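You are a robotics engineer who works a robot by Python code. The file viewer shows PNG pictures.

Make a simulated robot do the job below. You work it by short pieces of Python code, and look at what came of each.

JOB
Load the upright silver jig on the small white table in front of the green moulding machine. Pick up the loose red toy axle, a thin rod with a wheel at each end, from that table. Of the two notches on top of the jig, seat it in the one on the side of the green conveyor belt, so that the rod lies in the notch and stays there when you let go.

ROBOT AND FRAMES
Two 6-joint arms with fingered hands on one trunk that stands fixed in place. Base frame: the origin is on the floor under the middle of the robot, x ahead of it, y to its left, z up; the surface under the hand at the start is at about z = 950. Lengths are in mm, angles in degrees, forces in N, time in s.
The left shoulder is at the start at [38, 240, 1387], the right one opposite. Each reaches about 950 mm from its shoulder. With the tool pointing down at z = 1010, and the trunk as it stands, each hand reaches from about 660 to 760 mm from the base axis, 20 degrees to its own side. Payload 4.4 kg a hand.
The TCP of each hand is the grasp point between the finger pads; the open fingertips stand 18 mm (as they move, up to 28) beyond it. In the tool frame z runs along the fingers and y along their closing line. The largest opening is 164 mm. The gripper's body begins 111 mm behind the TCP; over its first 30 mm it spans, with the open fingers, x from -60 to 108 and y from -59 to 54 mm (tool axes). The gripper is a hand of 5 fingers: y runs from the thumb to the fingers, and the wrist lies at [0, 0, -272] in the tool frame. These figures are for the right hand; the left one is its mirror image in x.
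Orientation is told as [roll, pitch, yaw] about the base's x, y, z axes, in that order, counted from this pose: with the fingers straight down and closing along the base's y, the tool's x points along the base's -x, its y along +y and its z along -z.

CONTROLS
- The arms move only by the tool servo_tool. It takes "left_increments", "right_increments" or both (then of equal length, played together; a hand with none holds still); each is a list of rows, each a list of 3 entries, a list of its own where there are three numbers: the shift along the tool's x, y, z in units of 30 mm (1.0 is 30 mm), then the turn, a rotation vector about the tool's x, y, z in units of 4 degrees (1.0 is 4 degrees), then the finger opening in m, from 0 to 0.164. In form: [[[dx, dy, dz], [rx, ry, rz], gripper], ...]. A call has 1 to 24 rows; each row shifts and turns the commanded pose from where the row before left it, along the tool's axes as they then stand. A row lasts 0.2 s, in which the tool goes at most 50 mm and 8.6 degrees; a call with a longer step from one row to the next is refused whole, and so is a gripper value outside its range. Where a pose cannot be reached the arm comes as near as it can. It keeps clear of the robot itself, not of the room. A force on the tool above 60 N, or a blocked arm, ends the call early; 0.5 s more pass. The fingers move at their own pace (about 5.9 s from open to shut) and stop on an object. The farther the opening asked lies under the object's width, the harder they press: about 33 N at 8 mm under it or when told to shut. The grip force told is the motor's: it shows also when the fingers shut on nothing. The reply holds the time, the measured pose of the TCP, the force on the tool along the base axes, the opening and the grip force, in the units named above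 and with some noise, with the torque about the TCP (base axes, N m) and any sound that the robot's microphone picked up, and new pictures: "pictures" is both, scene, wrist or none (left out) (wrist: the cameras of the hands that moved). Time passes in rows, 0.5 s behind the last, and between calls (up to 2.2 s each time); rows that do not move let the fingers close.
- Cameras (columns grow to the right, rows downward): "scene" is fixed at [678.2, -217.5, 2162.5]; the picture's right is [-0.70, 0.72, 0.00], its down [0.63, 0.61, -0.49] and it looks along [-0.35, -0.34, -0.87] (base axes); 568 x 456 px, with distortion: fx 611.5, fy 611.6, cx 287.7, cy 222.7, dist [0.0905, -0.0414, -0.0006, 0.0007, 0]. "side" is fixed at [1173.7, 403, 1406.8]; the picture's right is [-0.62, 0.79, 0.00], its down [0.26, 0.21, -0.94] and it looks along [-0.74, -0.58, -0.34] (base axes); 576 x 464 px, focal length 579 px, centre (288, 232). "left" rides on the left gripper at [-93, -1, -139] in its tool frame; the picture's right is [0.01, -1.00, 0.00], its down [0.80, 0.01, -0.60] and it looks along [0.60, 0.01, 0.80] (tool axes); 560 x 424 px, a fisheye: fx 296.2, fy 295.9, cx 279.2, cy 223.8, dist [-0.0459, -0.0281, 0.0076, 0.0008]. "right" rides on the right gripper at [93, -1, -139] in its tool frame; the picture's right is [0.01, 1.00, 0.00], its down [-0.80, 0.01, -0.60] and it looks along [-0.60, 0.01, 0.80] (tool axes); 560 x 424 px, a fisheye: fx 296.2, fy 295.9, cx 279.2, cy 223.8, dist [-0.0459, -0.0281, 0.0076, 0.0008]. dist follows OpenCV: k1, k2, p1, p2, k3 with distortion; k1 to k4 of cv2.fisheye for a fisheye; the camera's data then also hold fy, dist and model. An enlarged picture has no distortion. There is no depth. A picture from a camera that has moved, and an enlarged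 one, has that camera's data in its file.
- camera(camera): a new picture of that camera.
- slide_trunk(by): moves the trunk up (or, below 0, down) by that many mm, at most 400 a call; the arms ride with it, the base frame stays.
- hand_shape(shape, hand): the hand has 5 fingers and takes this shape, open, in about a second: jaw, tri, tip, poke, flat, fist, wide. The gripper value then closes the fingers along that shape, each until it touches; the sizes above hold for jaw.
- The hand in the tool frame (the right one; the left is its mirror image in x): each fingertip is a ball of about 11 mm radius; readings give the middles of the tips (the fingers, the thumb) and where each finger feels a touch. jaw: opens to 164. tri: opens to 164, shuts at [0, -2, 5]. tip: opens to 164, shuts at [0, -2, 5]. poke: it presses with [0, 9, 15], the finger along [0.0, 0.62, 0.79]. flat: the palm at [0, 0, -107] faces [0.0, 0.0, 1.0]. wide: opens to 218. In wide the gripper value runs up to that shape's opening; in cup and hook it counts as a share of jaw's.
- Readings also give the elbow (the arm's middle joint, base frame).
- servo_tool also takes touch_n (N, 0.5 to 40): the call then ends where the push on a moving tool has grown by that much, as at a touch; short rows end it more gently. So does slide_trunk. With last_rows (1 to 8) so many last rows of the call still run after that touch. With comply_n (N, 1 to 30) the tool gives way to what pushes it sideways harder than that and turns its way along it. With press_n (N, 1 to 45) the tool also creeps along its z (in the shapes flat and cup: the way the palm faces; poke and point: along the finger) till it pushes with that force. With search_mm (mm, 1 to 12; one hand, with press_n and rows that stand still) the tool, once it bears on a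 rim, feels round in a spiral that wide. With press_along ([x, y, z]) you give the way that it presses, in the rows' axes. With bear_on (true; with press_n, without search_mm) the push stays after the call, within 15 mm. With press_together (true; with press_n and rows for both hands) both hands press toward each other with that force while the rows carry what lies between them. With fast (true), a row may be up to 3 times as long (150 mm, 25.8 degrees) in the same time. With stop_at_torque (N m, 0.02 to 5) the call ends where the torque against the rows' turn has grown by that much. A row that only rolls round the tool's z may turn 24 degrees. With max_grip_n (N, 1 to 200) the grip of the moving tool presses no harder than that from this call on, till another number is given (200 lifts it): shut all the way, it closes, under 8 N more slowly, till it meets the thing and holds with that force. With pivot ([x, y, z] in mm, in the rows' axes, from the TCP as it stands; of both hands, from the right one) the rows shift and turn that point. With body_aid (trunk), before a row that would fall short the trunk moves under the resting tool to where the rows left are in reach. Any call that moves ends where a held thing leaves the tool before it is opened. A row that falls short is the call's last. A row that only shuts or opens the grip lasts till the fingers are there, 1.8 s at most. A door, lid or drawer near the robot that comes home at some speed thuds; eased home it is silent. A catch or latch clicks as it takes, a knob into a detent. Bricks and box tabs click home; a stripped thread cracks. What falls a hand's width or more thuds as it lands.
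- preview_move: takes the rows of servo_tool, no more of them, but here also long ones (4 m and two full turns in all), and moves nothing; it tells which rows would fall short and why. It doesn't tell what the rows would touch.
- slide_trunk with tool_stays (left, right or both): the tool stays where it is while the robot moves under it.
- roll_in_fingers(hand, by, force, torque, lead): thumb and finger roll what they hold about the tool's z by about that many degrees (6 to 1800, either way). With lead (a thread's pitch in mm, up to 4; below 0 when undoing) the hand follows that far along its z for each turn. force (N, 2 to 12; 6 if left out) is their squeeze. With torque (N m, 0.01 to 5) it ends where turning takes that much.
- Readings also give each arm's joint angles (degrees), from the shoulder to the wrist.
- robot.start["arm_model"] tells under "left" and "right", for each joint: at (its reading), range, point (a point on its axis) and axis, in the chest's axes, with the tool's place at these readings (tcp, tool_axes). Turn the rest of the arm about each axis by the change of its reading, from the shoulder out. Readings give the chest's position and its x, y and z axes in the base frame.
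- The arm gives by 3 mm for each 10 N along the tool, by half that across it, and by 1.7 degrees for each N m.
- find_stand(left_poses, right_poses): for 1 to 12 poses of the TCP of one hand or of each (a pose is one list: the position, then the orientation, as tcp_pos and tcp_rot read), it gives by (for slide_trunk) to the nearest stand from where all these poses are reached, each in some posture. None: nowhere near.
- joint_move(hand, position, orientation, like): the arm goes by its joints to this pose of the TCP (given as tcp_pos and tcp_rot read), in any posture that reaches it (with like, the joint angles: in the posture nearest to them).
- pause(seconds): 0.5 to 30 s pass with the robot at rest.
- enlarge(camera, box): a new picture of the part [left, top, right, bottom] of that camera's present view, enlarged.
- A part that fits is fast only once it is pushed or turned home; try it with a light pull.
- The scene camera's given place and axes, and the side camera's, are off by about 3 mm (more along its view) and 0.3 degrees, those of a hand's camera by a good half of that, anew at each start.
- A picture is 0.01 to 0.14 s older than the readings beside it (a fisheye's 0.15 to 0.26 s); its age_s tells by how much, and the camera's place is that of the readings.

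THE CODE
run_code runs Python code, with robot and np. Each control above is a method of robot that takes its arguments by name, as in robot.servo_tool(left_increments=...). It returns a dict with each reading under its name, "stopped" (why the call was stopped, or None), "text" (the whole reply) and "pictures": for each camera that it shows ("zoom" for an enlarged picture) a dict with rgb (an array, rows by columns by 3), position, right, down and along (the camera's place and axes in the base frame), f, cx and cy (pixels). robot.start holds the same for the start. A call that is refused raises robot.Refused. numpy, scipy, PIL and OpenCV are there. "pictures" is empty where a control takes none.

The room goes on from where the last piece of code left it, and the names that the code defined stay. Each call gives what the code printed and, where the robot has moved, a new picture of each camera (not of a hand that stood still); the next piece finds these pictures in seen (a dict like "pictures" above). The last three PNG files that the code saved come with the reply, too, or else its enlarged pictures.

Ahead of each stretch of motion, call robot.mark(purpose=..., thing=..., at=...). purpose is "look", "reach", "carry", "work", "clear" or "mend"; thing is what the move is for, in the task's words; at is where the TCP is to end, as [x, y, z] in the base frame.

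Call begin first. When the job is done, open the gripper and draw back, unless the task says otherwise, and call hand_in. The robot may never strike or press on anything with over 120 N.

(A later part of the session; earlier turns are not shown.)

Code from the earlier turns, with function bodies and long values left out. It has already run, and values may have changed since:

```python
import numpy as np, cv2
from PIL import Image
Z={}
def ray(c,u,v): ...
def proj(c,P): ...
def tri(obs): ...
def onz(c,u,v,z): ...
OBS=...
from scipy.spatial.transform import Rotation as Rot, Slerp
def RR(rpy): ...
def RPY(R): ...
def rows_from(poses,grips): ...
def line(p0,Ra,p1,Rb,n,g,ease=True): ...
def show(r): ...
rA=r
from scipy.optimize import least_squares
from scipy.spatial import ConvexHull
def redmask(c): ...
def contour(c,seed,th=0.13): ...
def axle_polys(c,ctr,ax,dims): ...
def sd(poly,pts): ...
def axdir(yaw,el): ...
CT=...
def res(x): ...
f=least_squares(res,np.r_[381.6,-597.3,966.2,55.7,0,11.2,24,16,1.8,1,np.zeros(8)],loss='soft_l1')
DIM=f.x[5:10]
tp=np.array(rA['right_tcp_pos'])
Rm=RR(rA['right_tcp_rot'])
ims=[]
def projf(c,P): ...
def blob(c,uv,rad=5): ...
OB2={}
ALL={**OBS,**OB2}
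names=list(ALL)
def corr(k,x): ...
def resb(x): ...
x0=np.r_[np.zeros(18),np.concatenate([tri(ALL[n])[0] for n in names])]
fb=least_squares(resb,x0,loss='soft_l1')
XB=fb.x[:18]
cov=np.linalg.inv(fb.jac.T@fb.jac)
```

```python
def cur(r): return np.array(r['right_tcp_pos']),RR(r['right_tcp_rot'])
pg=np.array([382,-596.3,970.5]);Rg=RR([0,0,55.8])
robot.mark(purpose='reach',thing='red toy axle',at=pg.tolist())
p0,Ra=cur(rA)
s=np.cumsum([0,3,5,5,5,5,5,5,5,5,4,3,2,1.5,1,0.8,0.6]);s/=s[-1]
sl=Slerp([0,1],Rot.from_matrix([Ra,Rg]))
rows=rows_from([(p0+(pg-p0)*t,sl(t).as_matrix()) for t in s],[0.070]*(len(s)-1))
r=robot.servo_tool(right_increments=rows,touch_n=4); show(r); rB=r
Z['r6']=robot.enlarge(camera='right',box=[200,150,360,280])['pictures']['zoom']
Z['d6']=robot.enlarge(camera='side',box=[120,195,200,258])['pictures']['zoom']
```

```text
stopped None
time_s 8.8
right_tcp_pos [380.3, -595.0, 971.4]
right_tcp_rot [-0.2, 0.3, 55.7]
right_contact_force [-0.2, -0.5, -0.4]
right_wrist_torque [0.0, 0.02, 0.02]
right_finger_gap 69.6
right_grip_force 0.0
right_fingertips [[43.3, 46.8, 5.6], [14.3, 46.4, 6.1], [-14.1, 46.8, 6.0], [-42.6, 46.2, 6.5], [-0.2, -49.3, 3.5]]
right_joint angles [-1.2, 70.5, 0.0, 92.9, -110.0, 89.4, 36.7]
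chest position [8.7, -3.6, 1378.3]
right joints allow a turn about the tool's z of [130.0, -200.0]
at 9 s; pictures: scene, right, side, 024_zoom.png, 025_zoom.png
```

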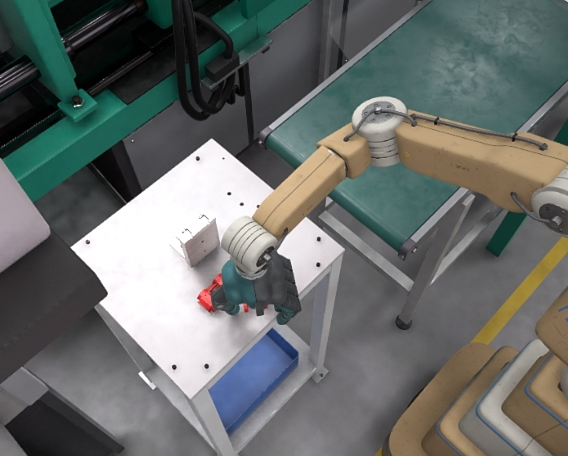

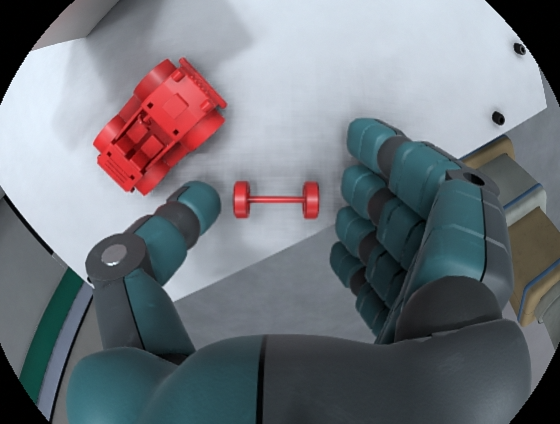

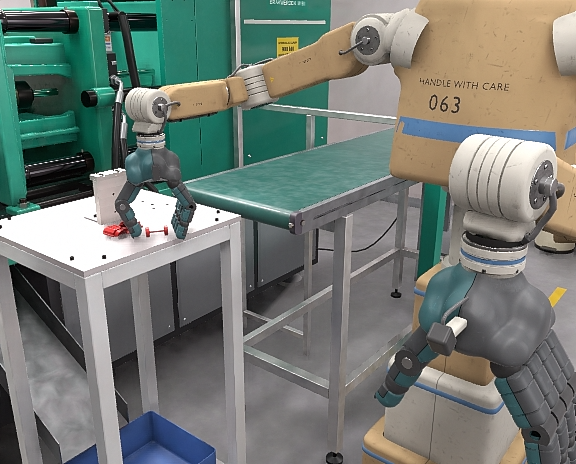

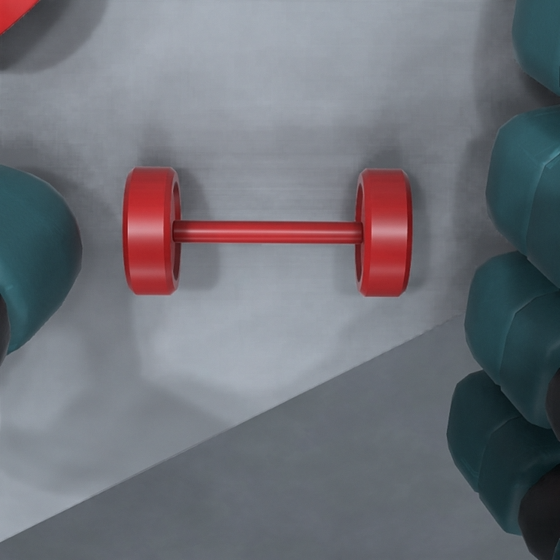

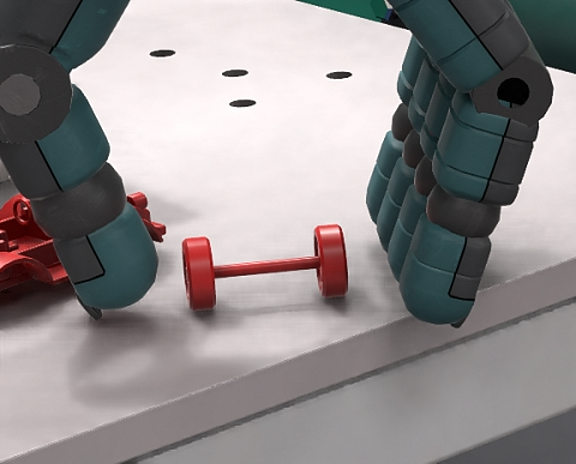

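```python
CT['r6']=contour(Z['r6'],(150,280))[::3]
def res2(x):
    xb=x[10:28];out=[]
    for i,k in enumerate(CT):
        c=corr(k,xb);sc=c['f']/np.linalg.norm(x[:3]-c['position']);off=x[28+2*i:30+2*i]
        ps=axle_polys(c,x[:3],axdir(x[3],x[4]),x[5:10])
        out.append((np.min([sd(p,CT[k]+off*sc) for p in ps],0)/sc-x[38+i])/1.0); out.append(off/0.4); out.append([x[38+i]/0.15])
    out.append(Lb@(xb-XB))
    return np.concatenate(out)
Lb=np.linalg.cholesky(np.linalg.inv(cov[:18,:18])).T
f2=least_squares(res2,np.r_[382,-596.3,963,55.8,0,DIM,XB,np.zeros(15)],loss='soft_l1')
print(f2.x[:10],np.sqrt(np.diag(np.linalg.inv(f2.jac.T@f2.jac)))[:10]);print(f2.x[10:28].reshape(3,6),f2.x[28:])
XB2=f2.x[10:28];DIM=f2.x[5:10]
p0,Ra=cur(rB);print('axle in tool',Ra.T@(f2.x[:3]-p0),Ra.T@axdir(*f2.x[3:5]))
def tipsover(keys,r):
    tp,Rm=cur(r);ims=[]
    for k in keys:
        im=Z[k]['rgb'].copy()
        for t,rad in zip(r['right_fingertips'],[11,11,11,11,14]):
            w=tp+Rm@np.array(t)
            u=np.random.randn(3000,3);u/=np.linalg.norm(u,axis=1)[:,None]
            q=proj(corr(k,XB2),w+rad*u);cv2.polylines(im,[np.round(q[ConvexHull(q).vertices]).astype(np.int32)],True,(255,255,0),1)
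        ims.append(cv2.copyMakeBorder(im,0,560-im.shape[0],0,0,0))
    Image.fromarray(np.hstack(ims)).save('dbg.png')
tipsover(['d6','r6'],rB)
```

```text
[ 381.37 -596.81  964.42   55.93   -0.07   11.28   24.38   16.57    1.88
    1.11] [0.65 0.74 2.06 0.19 0.25 0.1  0.11 0.11 0.08 0.18]
[[-0.45 -0.97  1.71  0.21  0.11  0.07]
 [-0.22  0.89  1.14 -0.03  0.02 -0.14]
 [ 0.19 -0.38 -3.09 -0.09  0.1  -0.01]] [ 0.09  0.12 -0.24 -0.17  0.08 -0.24  0.01  0.1  -0.14 -0.11  0.04 -0.02
  0.06 -0.01 -0.07]
axle in tool [ 0.86 -1.87  6.99] [ 0.  1. -0.]
at 9 s; pictures: dbg.png
```

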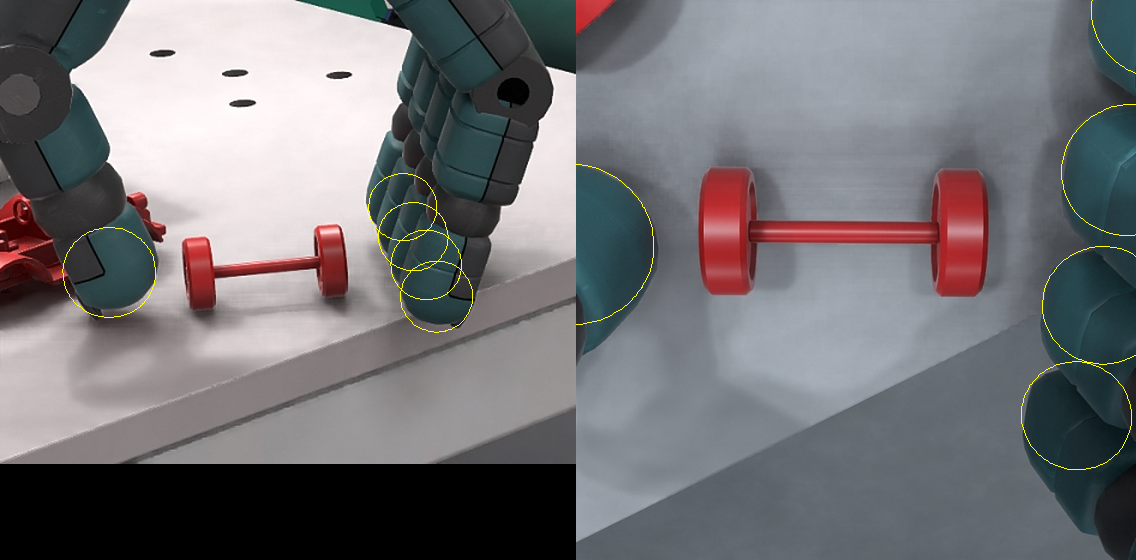

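```python
d=np.array([0.3,-1.8,1.0])/30
rows=[[(d/2).tolist(),[0,0,0],0.043]]*2+[[[0,0,0],[0,0,0],0.043]]*4
r=robot.servo_tool(right_increments=rows,max_grip_n=9); show(r); rC=r
Z['r7']=robot.enlarge(camera='right',box=[200,150,360,280])['pictures']['zoom']
Z['d7']=robot.enlarge(camera='side',box=[120,195,200,258])['pictures']['zoom']
```

```text
stopped None
time_s 10.2
right_tcp_pos [381.9, -596.4, 970.4]
right_tcp_rot [-0.3, 0.3, 55.7]
right_contact_force [0.6, -0.7, 3.0]
right_wrist_torque [-0.02, -0.06, -0.01]
right_finger_gap 46.2
right_grip_force 9.3
right_fingertips [[42.6, 34.7, 5.9], [13.9, 34.8, 6.2], [-13.8, 35.1, 6.0], [-43.0, 35.6, 5.7], [0.3, -34.4, 2.8]]
right_joint angles [-1.0, 70.1, 0.0, 92.4, -110.4, 89.4, 36.3]
chest position [8.5, -3.4, 1378.4]
left_mean force [0.15, -0.25, 0.29]
right_mean force [0.38, -0.34, 2.41]
right_touch [None, [12.1, 25.5, 5.9], [-12.0, 26.9, 8.5], None, [-1.3, -26.8, 7.2]]
right joints allow a turn about the tool's z of [130.0, -200.0]
at 10 s; pictures: scene, right, side, 028_zoom.png, 029_zoom.png
```

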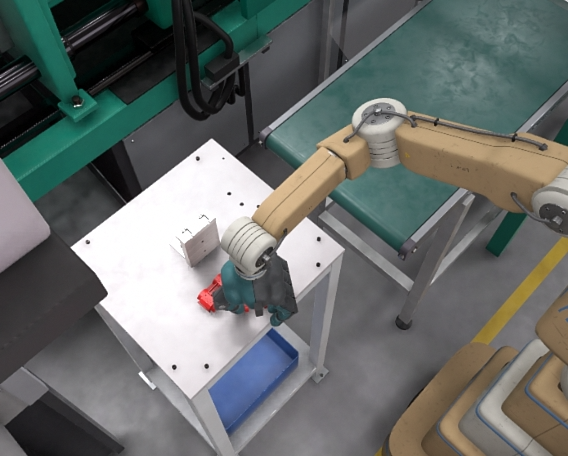

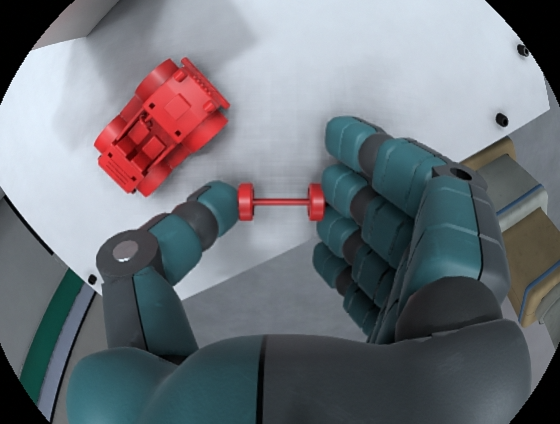

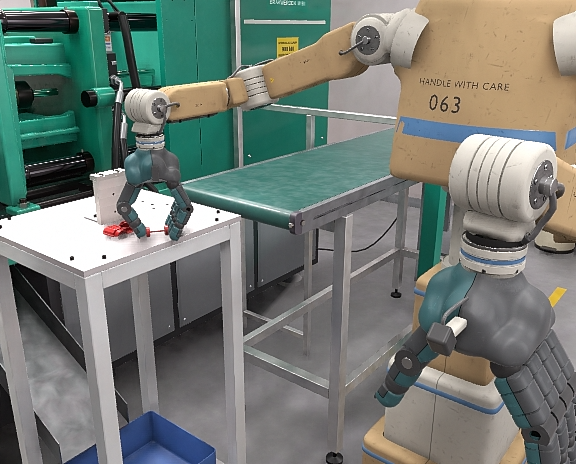

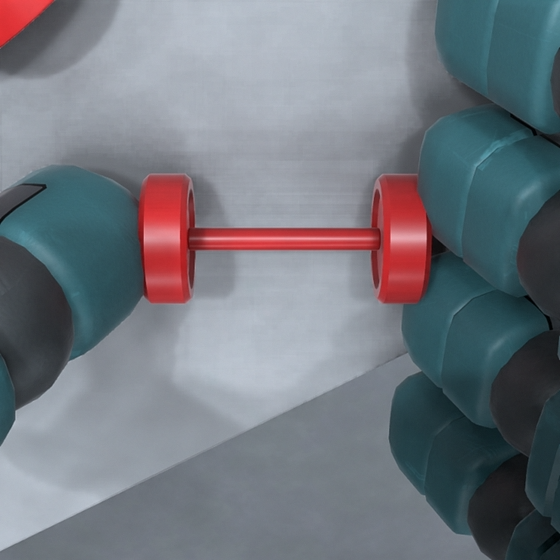

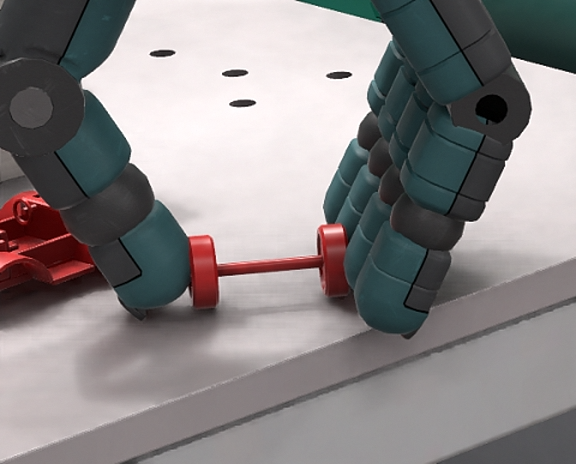

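```python
G=0.043
ph=np.array([349.7,-772,1103]);Rh=RR([0,0,0])
robot.mark(purpose='carry',thing='red toy axle',at=[349.7,-772,1077])
p0,Ra=cur(rC)
B=np.array([p0,p0+[0,0,140],[356,-735,1155],ph])
n=20;s=np.linspace(0,1,n+1);s=3*s**2-2*s**3
sl=Slerp([0,1],Rot.from_matrix([Ra,Rh]))
def bez(B,t): return (1-t)**3*B[0]+3*(1-t)**2*t*B[1]+3*(1-t)*t*t*B[2]+t**3*B[3]
def sm(t): t=np.clip(t,0,1);return 3*t*t-2*t**3
poses=[(bez(B,t),sl(sm((i-3)/(n-4))).as_matrix()) for i,t in enumerate(s)]
print(np.array([p for p,_ in poses]))
rows=rows_from(poses,[G]*n)
pv=robot.preview_move(right_increments=rows)['text'];print(pv)
if 'every row is in reach' in pv:
    r=robot.servo_tool(right_increments=rows); show(r); rD=r
    Z['r8']=robot.enlarge(camera='right',box=[210,130,350,270])['pictures']['zoom']
    Z['d8']=robot.enlarge(camera='side',box=[85,140,147,190])['pictures']['zoom']
    Z['s8']=robot.enlarge(camera='scene',box=[165,185,240,245])['pictures']['zoom']
```

```text
[[ 381.9  -596.4   970.4 ]
 [ 381.9  -596.42  973.43]
 [ 381.84 -596.72  981.94]
 [ 381.62 -597.88  994.86]
 [ 381.11 -600.63 1010.98]
 [ 380.18 -605.64 1029.03]
 [ 378.73 -613.38 1047.75]
 [ 376.75 -624.04 1065.99]
 [ 374.26 -637.44 1082.73]
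 [ 371.35 -653.12 1097.16]
 [ 368.16 -670.33 1108.7 ]
 [ 364.87 -688.15 1117.02]
 [ 361.65 -705.64 1122.06]
 [ 358.68 -721.9  1123.97]
 [ 356.07 -736.22 1123.19]
 [ 353.92 -748.13 1120.3 ]
 [ 352.25 -757.43 1116.09]
 [ 351.05 -764.19 1111.41]
 [ 350.27 -768.66 1107.14]
 [ 349.84 -771.18 1104.12]
 [ 349.7  -772.   1103.  ]]
every row is in reach
right fingertips at the last pose, as now bent (base frame): [[307.0, -737.0, 1097.0], [336.0, -737.0, 1097.0], [364.0, -737.0, 1096.0], [393.0, -737.0, 1096.0], [351.0, -807.0, 1100.0]]
stopped None
time_s 15.2
right_tcp_pos [350.5, -771.2, 1101.3]
right_tcp_rot [-0.2, 0.3, 0.3]
right_contact_force [0.0, 0.1, 0.1]
right_wrist_torque [0.03, 0.0, 0.0]
right_finger_gap 46.0
right_grip_force 9.1
right_fingertips [[42.6, 34.7, 5.9], [13.9, 34.8, 6.2], [-13.8, 35.1, 6.0], [-43.0, 35.6, 5.7], [0.3, -34.4, 2.8]]
right_joint angles [5.9, 86.8, 0.0, 61.9, -95.6, 93.2, 63.3]
chest position [8.2, -5.3, 1378.1]
right_touch [None, [11.5, 26.0, 7.7], [-11.1, 25.9, 7.5], None, [0.1, -23.4, 2.9]]
right joints allow a turn about the tool's z of [110.0, -230.0]
at 15 s; pictures: scene, right, side, 033_zoom.png, 034_zoom.png, 035_zoom.png
```

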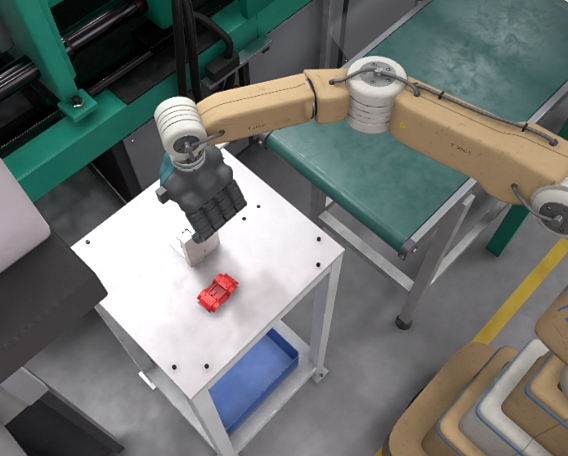

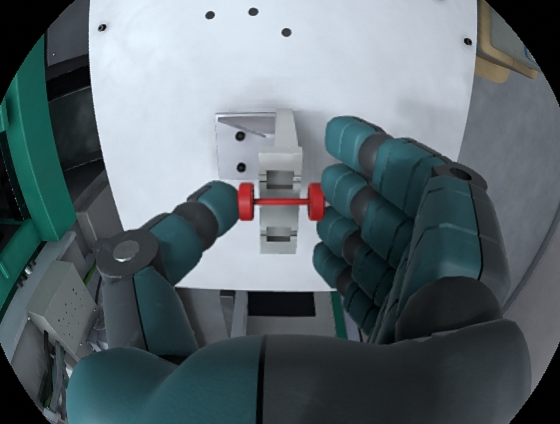

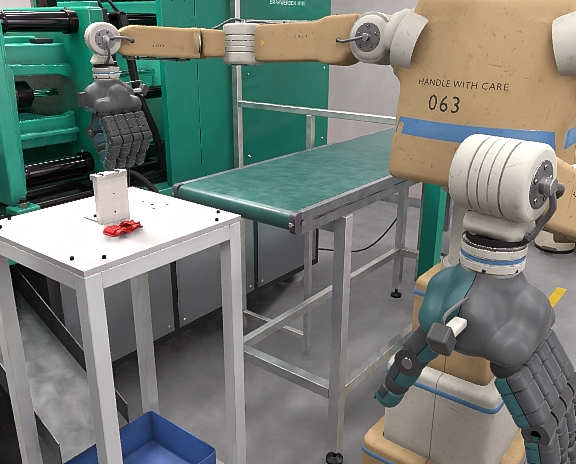

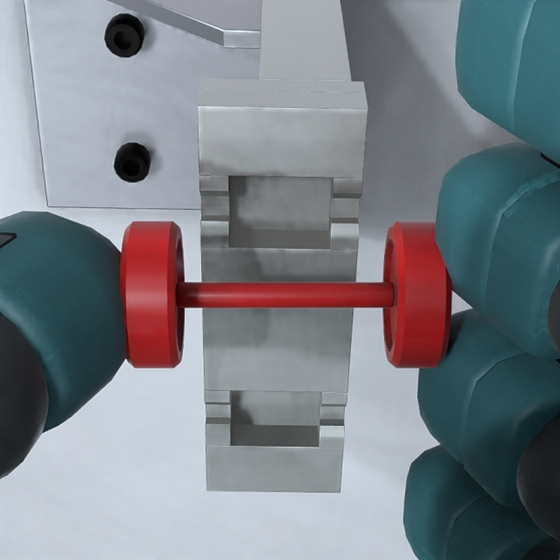

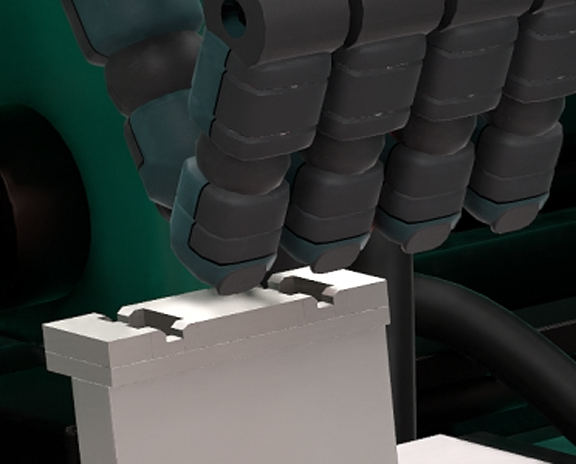

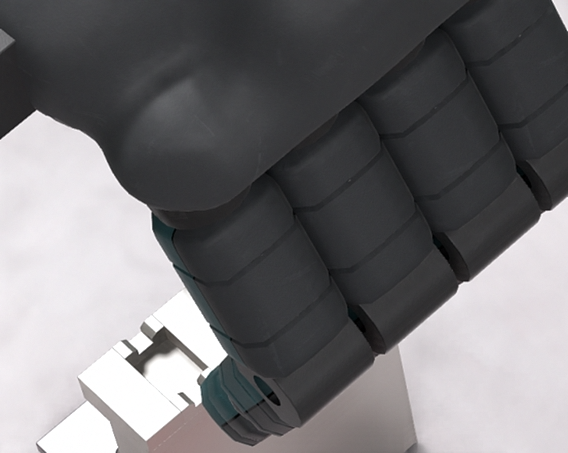

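```python
Z['r9']=robot.enlarge(camera='right',box=[250,148,312,210])['pictures']['zoom']
Z['rD']=seen['right']
for n_,uv in dict(C=(198.5,106.5),D=(367.5,109),A=(207,490.5),B=(339.5,492)).items(): ALL[n_]['r8']=uv
for j,n_ in enumerate(names):
    if n_.startswith('sc'):
        b=blob(Z['rD'],projf(corr('rD',XB),fb.x[18+3*j:21+3*j]),8)
        if b: ALL[n_]['rD']=b;print(n_,b)
ALL['w1']['r6']=(151.5,231);ALL['w2']['r6']=(384,232.5)
def resb2(x):
    r_=resb(x);j=names.index('w1');k=names.index('w2')
    return np.r_[r_,(0.5*(x[20+3*j]+x[20+3*k])-963.7)/1.0]
fb2=least_squares(resb2,fb.x,loss='soft_l1');XB3=fb2.x[:18];print(fb2.cost,XB3.reshape(3,6))
PJ={n_:fb2.x[18+3*j:21+3*j] for j,n_ in enumerate(names)}
for n_ in PJ: print(n_,PJ[n_])
zt=np.mean([PJ[k][2] for k in 'ABCD'])
c8=corr('r8',XB3)
for n_ in 'ABCD': print(n_,onz(c8,*ALL[n_]['r8'],zt))
pk=np.array([onz(c8,*uv,zt) for uv in [(229,176),(332.5,177.5),(229,248),(330,249.5)]]);print('pocket',pk,pk.mean(0))
def fit_axle(k,seed,x0,xb,keep=None):
    ct=contour(Z[k],seed)[::2]
    if keep: ct=ct[keep(ct)]
    c=corr(k,xb)
    def rs(x):
        sc=c['f']/np.linalg.norm(x[:3]-c['position'])
        return np.min([sd(p,ct) for p in axle_polys(c,x[:3],axdir(x[3],x[4]),DIM)],0)/sc/0.1-x[5]
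    f=least_squares(rs,np.r_[x0,0],loss='cauchy');return f.x
for k,rr,seed,keep in [('r6',rB,(150,280),None),('r7',rC,(165,285),lambda c:(c[:,0]>148)&(c[:,0]<415)),('r8',rD,(150,350),lambda c:(c[:,0]>128)&(c[:,0]<433))]:
    p0,Ra=cur(rr)
    x=fit_axle(k,seed,np.r_[p0-[0,0,7],rr['right_tcp_rot'][2],0],XB3,keep);print(k,x,'tool',Ra.T@(x[:3]-p0),np.degrees(Ra.T@axdir(x[3],x[4])))
```

```text
sc1 (np.float64(102.05087205347506), np.float64(27.200207998887446))
sc5 (np.float64(467.3559355006052), np.float64(41.160038042538474))
sc6 (np.float64(209.6313413846974), np.float64(14.73232410638278))
14.55200111719467 [[-1.47 -1.69  3.69  0.11  0.18  0.08]
 [-0.1   1.47  0.14 -0.03  0.05 -0.16]
 [-0.05  0.27 -1.56 -0.03  0.19  0.15]]
A [ 415.06 -784.48 1072.4 ]
B [ 415.05 -757.06 1072.18]
C [ 330.87 -784.18 1072.52]
D [ 330.82 -756.76 1072.35]
h1 [ 373.03 -758.85 1020.49]
h2 [ 373.29 -758.89  976.52]
w1 [ 398.73 -607.17  963.66]
w2 [ 364.8  -584.05  963.56]
sc1 [ 213.49 -963.94  955.25]
sc2 [ 582.32 -621.94  955.83]
sc3 [ 536.81 -577.06  955.61]
sc4 [ 173.   -609.    956.39]
sc5 [ 219.54 -567.35  955.81]
sc6 [ 228.53 -839.06  954.82]
A [ 414.76 -784.45 1072.36]
B [ 414.72 -756.99 1072.36]
C [ 330.93 -784.23 1072.36]
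D [ 330.89 -756.78 1072.36]
pocket [[ 343.22 -779.37 1072.36]
 [ 343.2  -761.88 1072.36]
 [ 357.15 -779.48 1072.36]
 [ 357.15 -761.65 1072.36]] [ 350.18 -770.6  1072.36]
r6 [ 382.01 -595.42  963.32   55.8    -0.06   -0.3 ] tool [-0.66 -1.62  8.09] [ 0.1  57.3  -0.14]
r7 [ 381.9  -592.57  963.88   64.34   10.59  -17.55] tool [-3.2   2.19  6.5 ] [  8.51  55.63 -10.78]
r8 [ 351.88 -770.11 1095.89    0.92   -0.25   -0.29] tool [-1.42  1.1   5.4 ] [ 0.62 57.29  0.05]
at 15 s; pictures: 037_zoom.png
```

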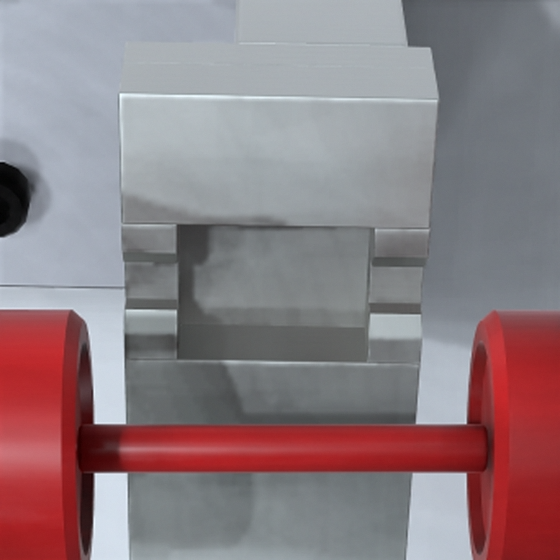

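```python
p0,Ra=cur(rD)
p1=p0+[-1.7,-0.5,-20.0];Rb=Rot.from_euler('z',-1.0,degrees=True).as_matrix()@Ra
r=robot.servo_tool(right_increments=line(p0,Ra,p1,Rb,7,G),touch_n=3); show(r); rE=r
Z['r10']=robot.enlarge(camera='right',box=[210,130,350,270])['pictures']['zoom']
Z['r11']=robot.enlarge(camera='right',box=[245,162,317,234])['pictures']['zoom']
```

```text
stopped None
time_s 17.0
right_tcp_pos [349.5, -771.8, 1082.3]
right_tcp_rot [-0.2, 0.2, -0.6]
right_contact_force [0.4, 0.0, 0.5]
right_wrist_torque [-0.02, -0.02, 0.02]
right_finger_gap 46.0
right_grip_force 9.2
right_fingertips [[42.6, 34.7, 5.9], [13.9, 34.8, 6.2], [-13.8, 35.1, 6.0], [-43.0, 35.6, 5.7], [0.3, -34.4, 2.8]]
right_joint angles [4.7, 85.5, 0.0, 62.1, -96.2, 91.5, 64.2]
chest position [8.1, -5.3, 1378.1]
right_touch [None, [11.6, 25.8, 7.1], [-11.0, 26.2, 6.9], None, [0.0, -23.4, 2.6]]
right joints allow a turn about the tool's z of [100.0, -230.0]
at 17 s; pictures: scene, right, side, 039_zoom.png, 040_zoom.png
```

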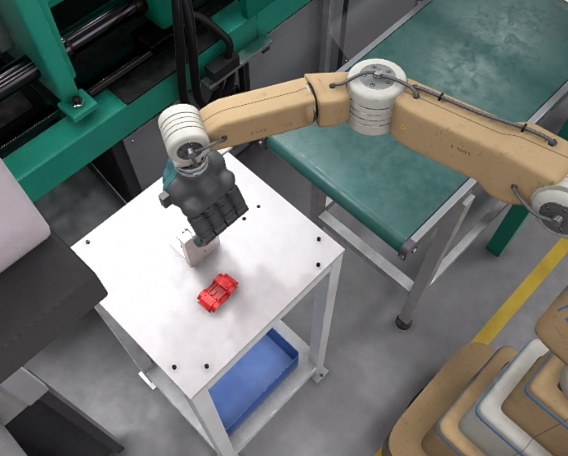

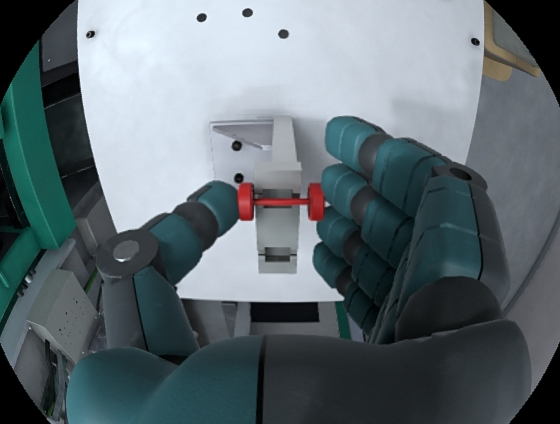

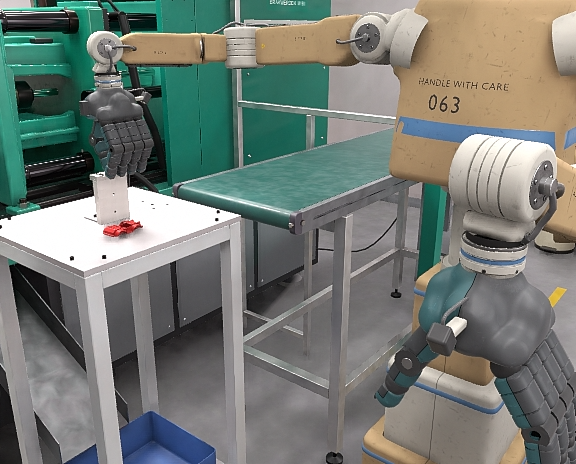

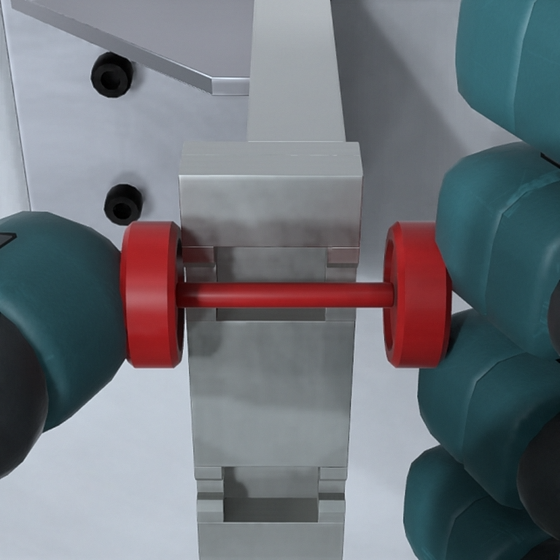

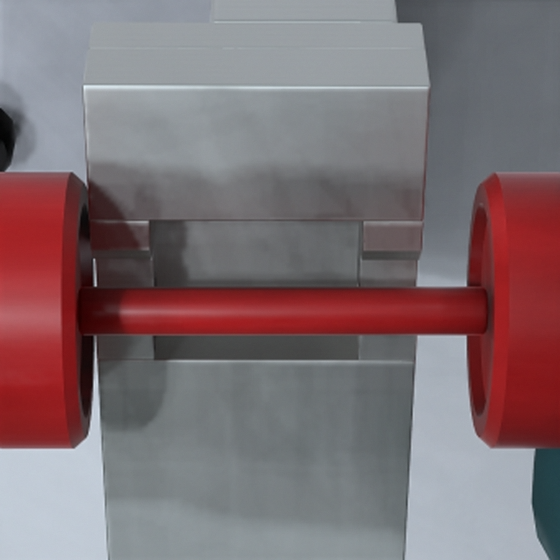

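```python
JM={'C':[330.93,-784.23,zt],'D':[330.89,-756.78,zt],'p1':pk[0],'p2':pk[1],'p3':pk[2],'p4':pk[3]}
for n_,uv in dict(q1=(231,391),q2=(320,392.5),q3=(231,445.5),q4=(318.5,446.5),e1=(200,175.5),e2=(362.5,178),e3=(201.5,247.5),e4=(357.5,250)).items(): JM[n_]=onz(c8,*uv,zt)
def jig_off(obs):
    def rs(t): return np.concatenate([(proj(corr(k,XB3),np.array(JM[n_])+t)-uv)/(Z[k]['f']/170) for k,o in obs.items() for n_,uv in o.items()]+[t/[30,30,5]])
    f=least_squares(rs,np.zeros(3));return f.x,np.abs(f.fun).max()
t,e=jig_off({'r10':dict(C=(179,175),D=(362.5,176),q1=(223,466),q2=(320,466),q3=(224.5,522),q4=(318,522)),
 'r11':dict(C=(83,86),D=(429.5,87.5),p1=(150,220),p2=(363.5,220.5),p3=(154,360),p4=(358.5,360),e2=(423,221),e3=(97,360),e4=(416.5,360.5))})
print(t,e)
p0,Ra=cur(rE)
x=fit_axle('r10',(150,350),np.r_[p0+[1.4,1.1,-5.4],0,0],XB3,lambda c:(c[:,0]>128)&(c[:,0]<433));print(x,Ra.T@(x[:3]-p0))
print('notch - axle',pk.mean(0)+t-x[:3])
```

```text
[ 0.43 -1.02  0.75] 0.3189432398449157
[ 349.41 -769.5  1077.87   -0.38   -0.66    0.25] [0.1  2.31 4.42]
notch - axle [ 1.2  -2.12 -4.76]
at 17 s; pictures: none, as the robot has not moved
```

```python
p0,Ra=cur(rE)
robot.mark(purpose='carry',thing='red toy axle',at=(p0+[1.0,-2.0,-7.5]).tolist())
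offs=[[0,0,0],[0.4,-0.9,-0.8],[0.8,-1.7,-1.8],[1.0,-2.0,-3.0]]+[[1.0,-2.0,-z] for z in (4.2,5.2,6.0,6.7,7.4,8.0,8.6,9.2)]
rows=rows_from([(p0+o,Ra) for o in offs],[G]*(len(offs)-1))
r=robot.servo_tool(right_increments=rows,touch_n=2.0); show(r); rF=r
Z['r12']=robot.enlarge(camera='right',box=[210,130,350,270])['pictures']['zoom']
Z['r13']=robot.enlarge(camera='right',box=[245,162,317,234])['pictures']['zoom']
Z['d13']=robot.enlarge(camera='side',box=[85,145,147,195])['pictures']['zoom']
```

```text
stopped stopped in row 9 (right hand): the force on the tool changed by as much as was asked; the commanded pose now lies on the row's line, as far along as the tool got
time_s 19.3
right_tcp_pos [350.3, -774.6, 1076.4]
right_tcp_rot [-0.2, 0.2, -0.6]
right_contact_force [0.2, -0.3, 0.1]
right_wrist_torque [0.02, -0.01, -0.05]
right_finger_gap 46.0
right_grip_force 8.9
right_fingertips [[42.6, 34.7, 5.9], [13.9, 34.8, 6.2], [-13.8, 35.1, 6.0], [-43.0, 35.6, 5.7], [0.3, -34.4, 2.8]]
right_joint angles [5.3, 84.4, 0.0, 61.4, -97.4, 91.4, 63.7]
chest position [8.1, -5.0, 1378.2]
right_touch [None, [11.7, 26.0, 7.3], [-10.9, 26.5, 7.4], None, [0.1, -22.8, 3.2]]
right joints allow a turn about the tool's z of [110.0, -230.0]
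stopped in row 9 (right hand) the force on the tool changed by as much as was asked; the commanded pose now lies on the row's line, as far along as the tool got
at 19 s; pictures: scene, right, side, 043_zoom.png, 044_zoom.png, 045_zoom.png
```

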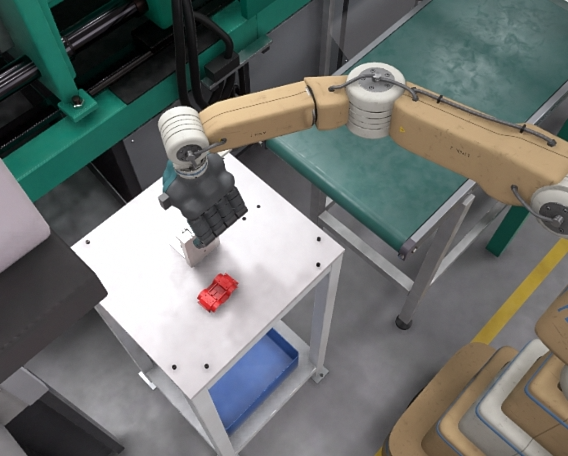

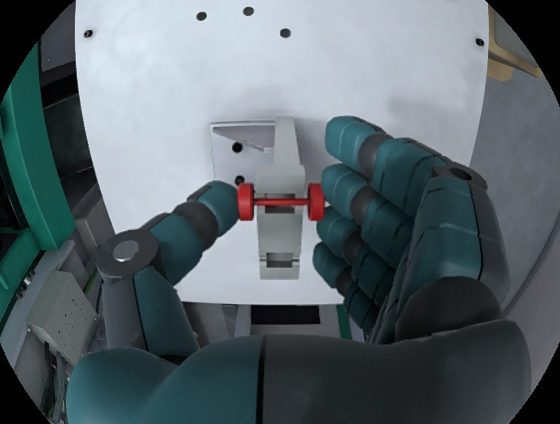

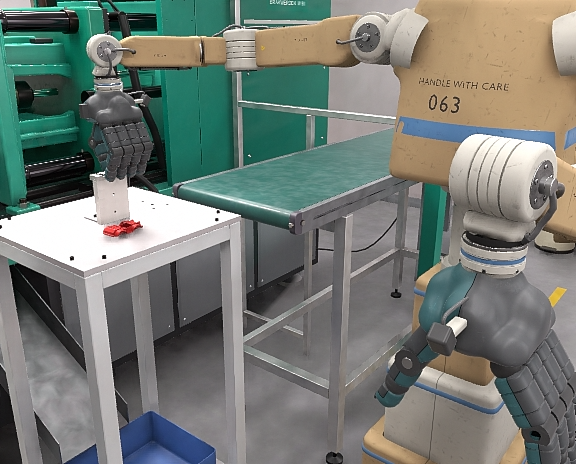

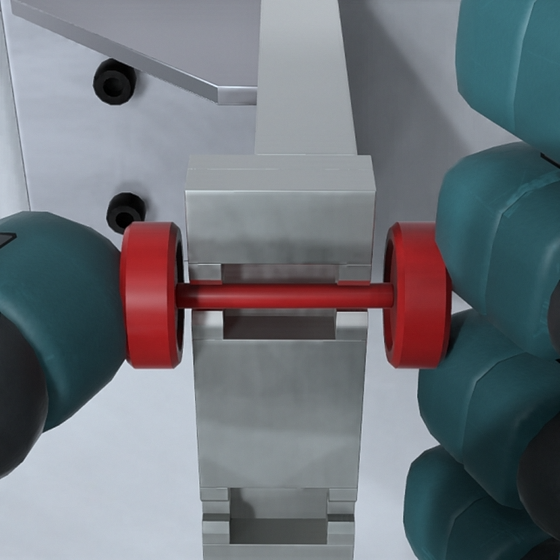

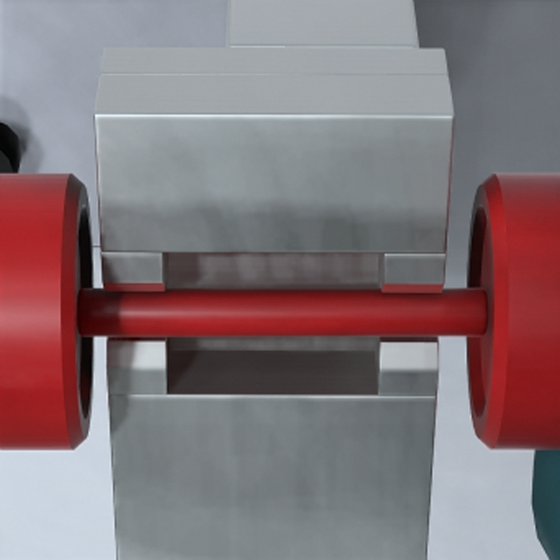

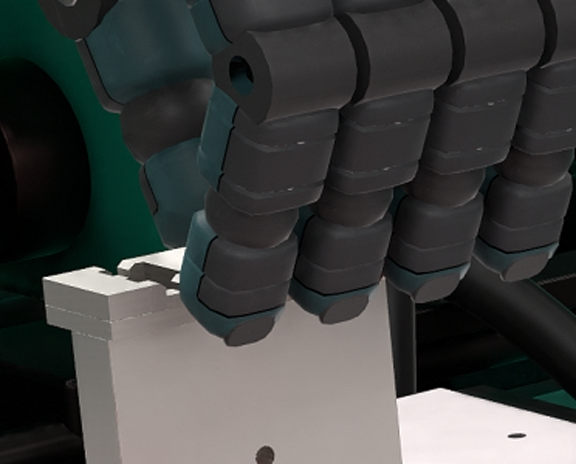

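```python
p0,Ra=cur(rF)
robot.mark(purpose='clear',thing='red toy axle',at=[360,-700,1230])
r=robot.servo_tool(right_increments=[[[0,0,0],[0,0,0],0.072]]); show(r); rG=r
Z['r14']=robot.enlarge(camera='right',box=[210,130,350,270])['pictures']['zoom']
Z['r15']=robot.enlarge(camera='right',box=[245,162,317,234])['pictures']['zoom']
```

```text
stopped None
time_s 20.6
right_tcp_pos [350.1, -774.8, 1075.9]
right_tcp_rot [-0.2, 0.3, -0.7]
right_contact_force [-0.5, -0.6, -0.2]
right_wrist_torque [0.02, 0.01, -0.03]
right_finger_gap 70.2
right_grip_force 0.0
right_fingertips [[43.0, 46.8, 5.9], [13.5, 46.8, 5.1], [-13.9, 47.4, 6.1], [-42.8, 46.9, 5.8], [-0.1, -48.9, 2.9]]
right_joint angles [5.2, 84.4, 0.0, 61.4, -97.5, 91.4, 63.7]
chest position [8.1, -5.2, 1378.1]
left_mean force [0.02, 0.11, -0.17]
right_mean force [0.17, 0.29, 0.8]
right joints allow a turn about the tool's z of [110.0, -230.0]
at 21 s; pictures: scene, right, side, 048_zoom.png, 049_zoom.png
```

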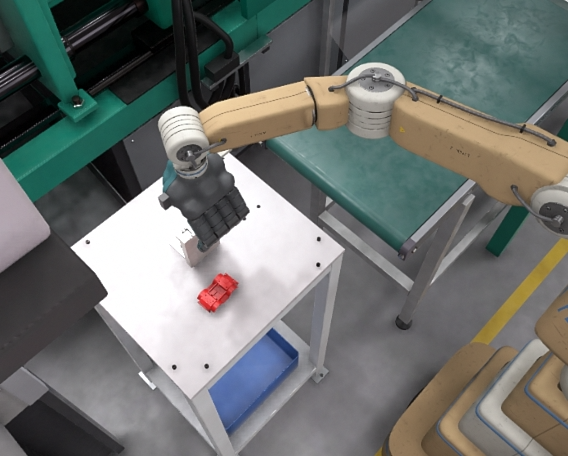

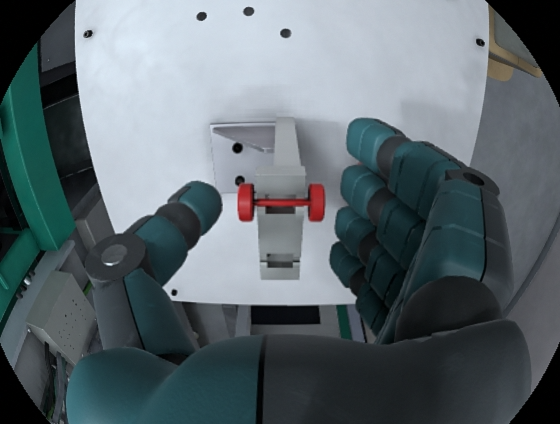

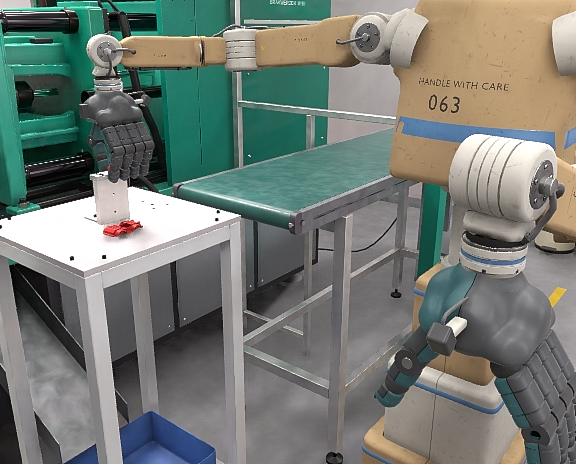

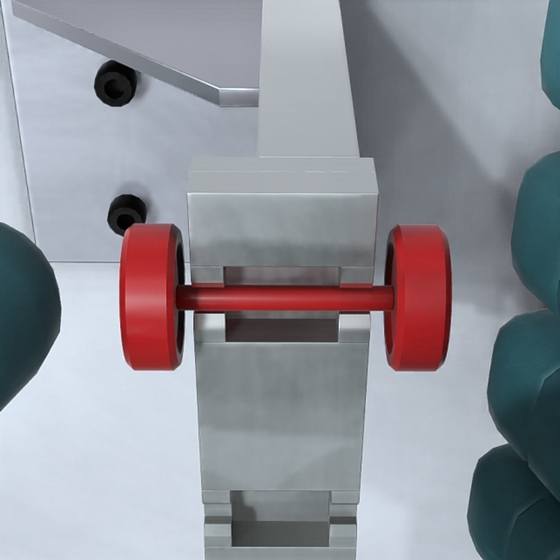

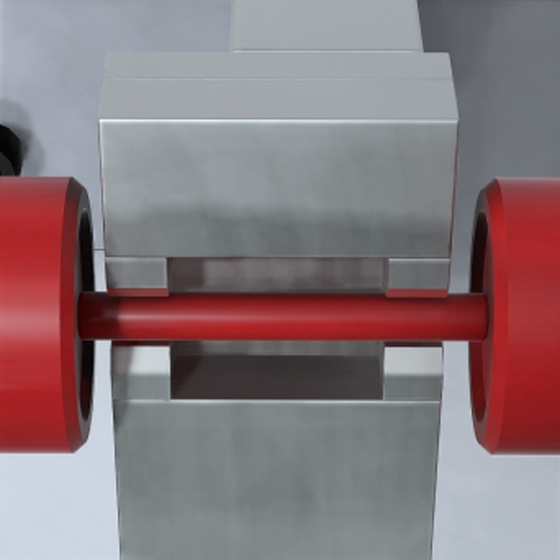

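```python
p0,Ra=cur(rG);pe=np.array([365,-610,1230])
robot.mark(purpose='clear',thing='red toy axle',at=pe.tolist())
B=np.array([p0,p0+[0,0,110],[352,-760,1215],pe]);n=14
poses=[(bez(B,t),Ra) for t in sm(np.linspace(0,1,n+1))]
rows=rows_from(poses,[0.164]*n)
pv=robot.preview_move(right_increments=rows)['text'];print(pv)
if 'every row is in reach' in pv:
    r=robot.servo_tool(right_increments=rows); show(r)
    Z['d16']=robot.enlarge(camera='side',box=[85,157,137,197])['pictures']['zoom']
    Z['s16']=robot.enlarge(camera='scene',box=[170,195,232,250])['pictures']['zoom']
    u,v=projf(r['pictures']['right'] if 'right' in r['pictures'] else robot.camera(camera='right')['pictures']['right'],[365,-770,1072])
    Z['r16']=robot.enlarge(camera='right',box=[int(u-45),int(v-45),int(u+45),int(v+45)])['pictures']['zoom']
```

```text
right hand would fall short: row 10, 11, 12, 13, 14 (row 10: the arm can't take that pose from this posture; short by 17.0 mm and 0.0 degrees; the last pose is in reach with the trunk moved by 100.0 mm; with body_aid the robot looks for a place from which the rows are in reach)
right fingertips at the last pose, as now bent (base frame): [[323.0, -563.0, 1224.0], [352.0, -563.0, 1224.0], [380.0, -564.0, 1224.0], [409.0, -564.0, 1224.0], [364.0, -659.0, 1227.0]]
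at 21 s; pictures: scene, side
```

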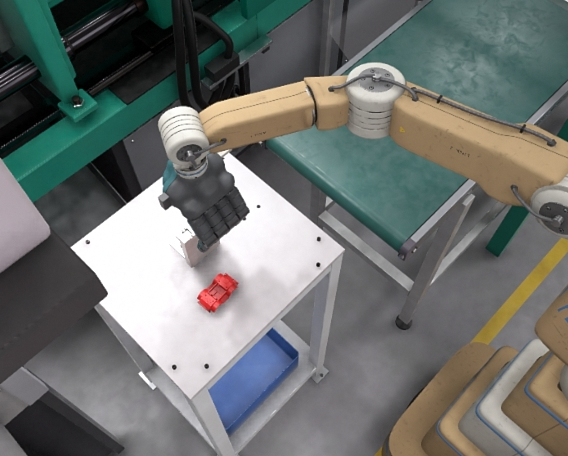

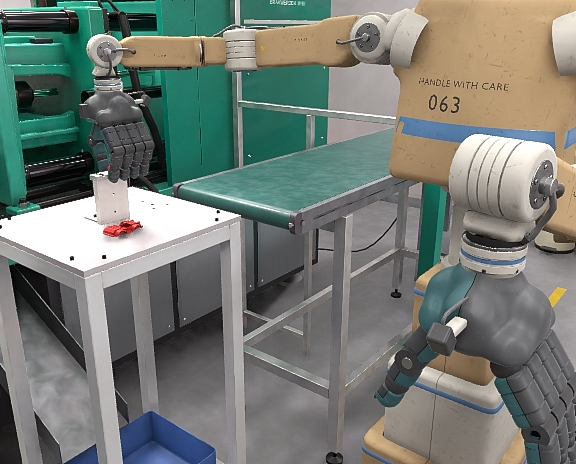

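```python
ok=None
for pe in ([370,-660,1210],[365,-680,1210],[365,-660,1180],[355,-740,1220],[350,-775,1210]):
    pe=np.array(pe,float);B=np.array([p0,p0+[0,0,80],[352,-770,pe[2]-20],pe]);n=12
    poses=[(bez(B,t),Ra) for t in sm(np.linspace(0,1,n+1))]
    rows=rows_from(poses,[0.150]*n)
    pv=robot.preview_move(right_increments=rows)['text'];print(pe,pv)
    if 'every row is in reach' in pv: ok=pe;break
if ok is not None:
    robot.mark(purpose='clear',thing='red toy axle',at=ok.tolist())
    r=robot.servo_tool(right_increments=rows); show(r)
    Z['d16']=robot.enlarge(camera='side',box=[85,157,137,197])['pictures']['zoom']
    Z['s16']=robot.enlarge(camera='scene',box=[170,195,232,250])['pictures']['zoom']
    u,v=projf(robot.camera(camera='right')['pictures']['right'],[365,-770,1072])
    Z['r16']=robot.enlarge(camera='right',box=[int(u-45),int(v-45),int(u+45),int(v+45)])['pictures']['zoom']
```

```text
[ 370. -660. 1210.] every row is in reach
right fingertips at the last pose, as now bent (base frame): [[328.0, -613.0, 1204.0], [357.0, -613.0, 1204.0], [385.0, -614.0, 1204.0], [414.0, -614.0, 1204.0], [369.0, -709.0, 1207.0]]
stopped None
time_s 23.5
right_tcp_pos [375.2, -661.2, 1210.6]
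right_tcp_rot [0.1, 0.7, -0.7]
right_contact_force [-0.7, -0.2, 0.6]
right_wrist_torque [-0.01, 0.0, 0.0]
right_finger_gap 150.5
right_grip_force 0.0
right_fingertips [[43.4, 86.0, 7.1], [14.2, 86.1, 7.2], [-14.3, 85.6, 6.8], [-42.4, 85.8, 7.3], [0.3, -88.9, 4.3]]
right_joint angles [-6.9, 110.3, 0.0, 82.0, -69.1, 86.4, 81.2]
chest position [8.8, -4.4, 1378.9]
right joints allow a turn about the tool's z of [90.0, -250.0]
at 23 s; pictures: scene, right, side, 055_zoom.png, 056_zoom.png, 058_zoom.png
```

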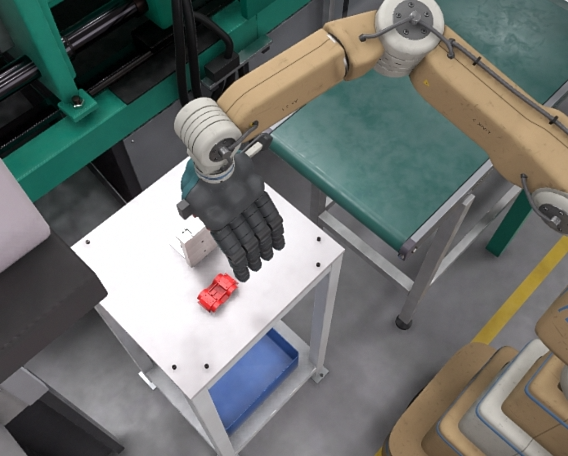

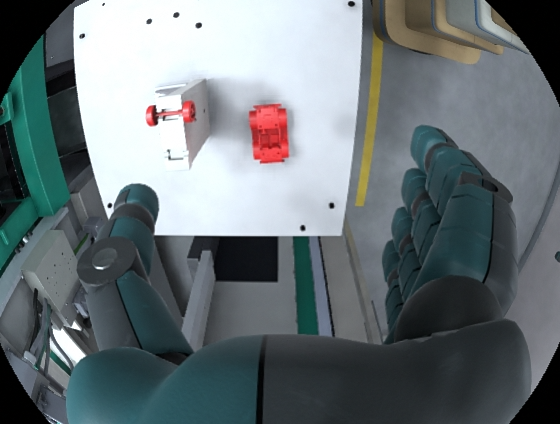

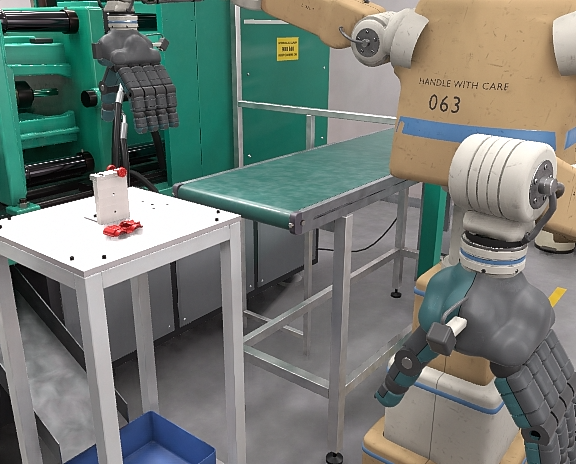

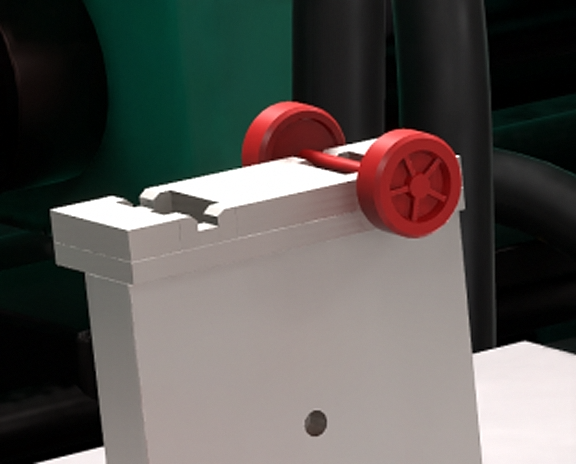

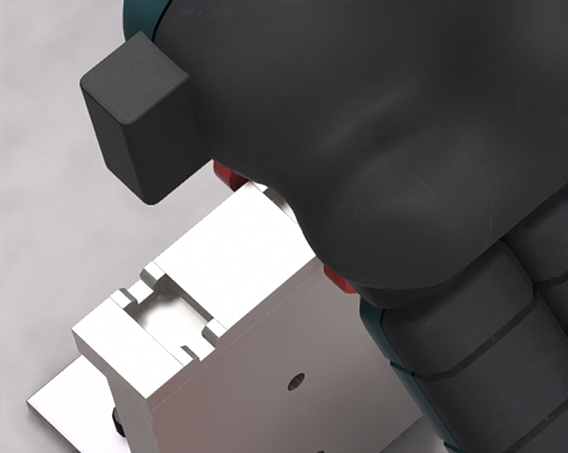

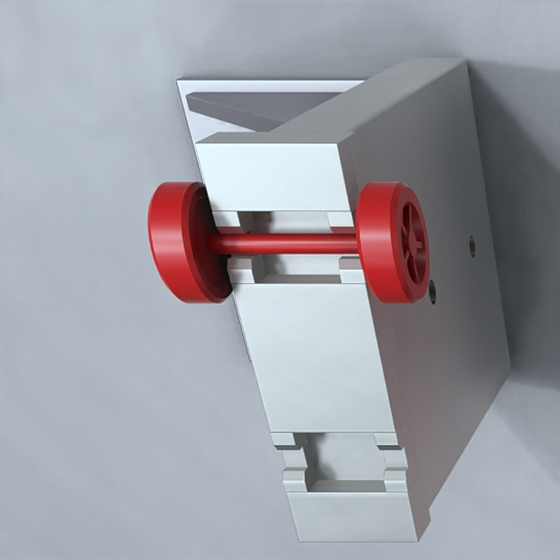

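Request:
hand_in()

```text
Handed in.
```

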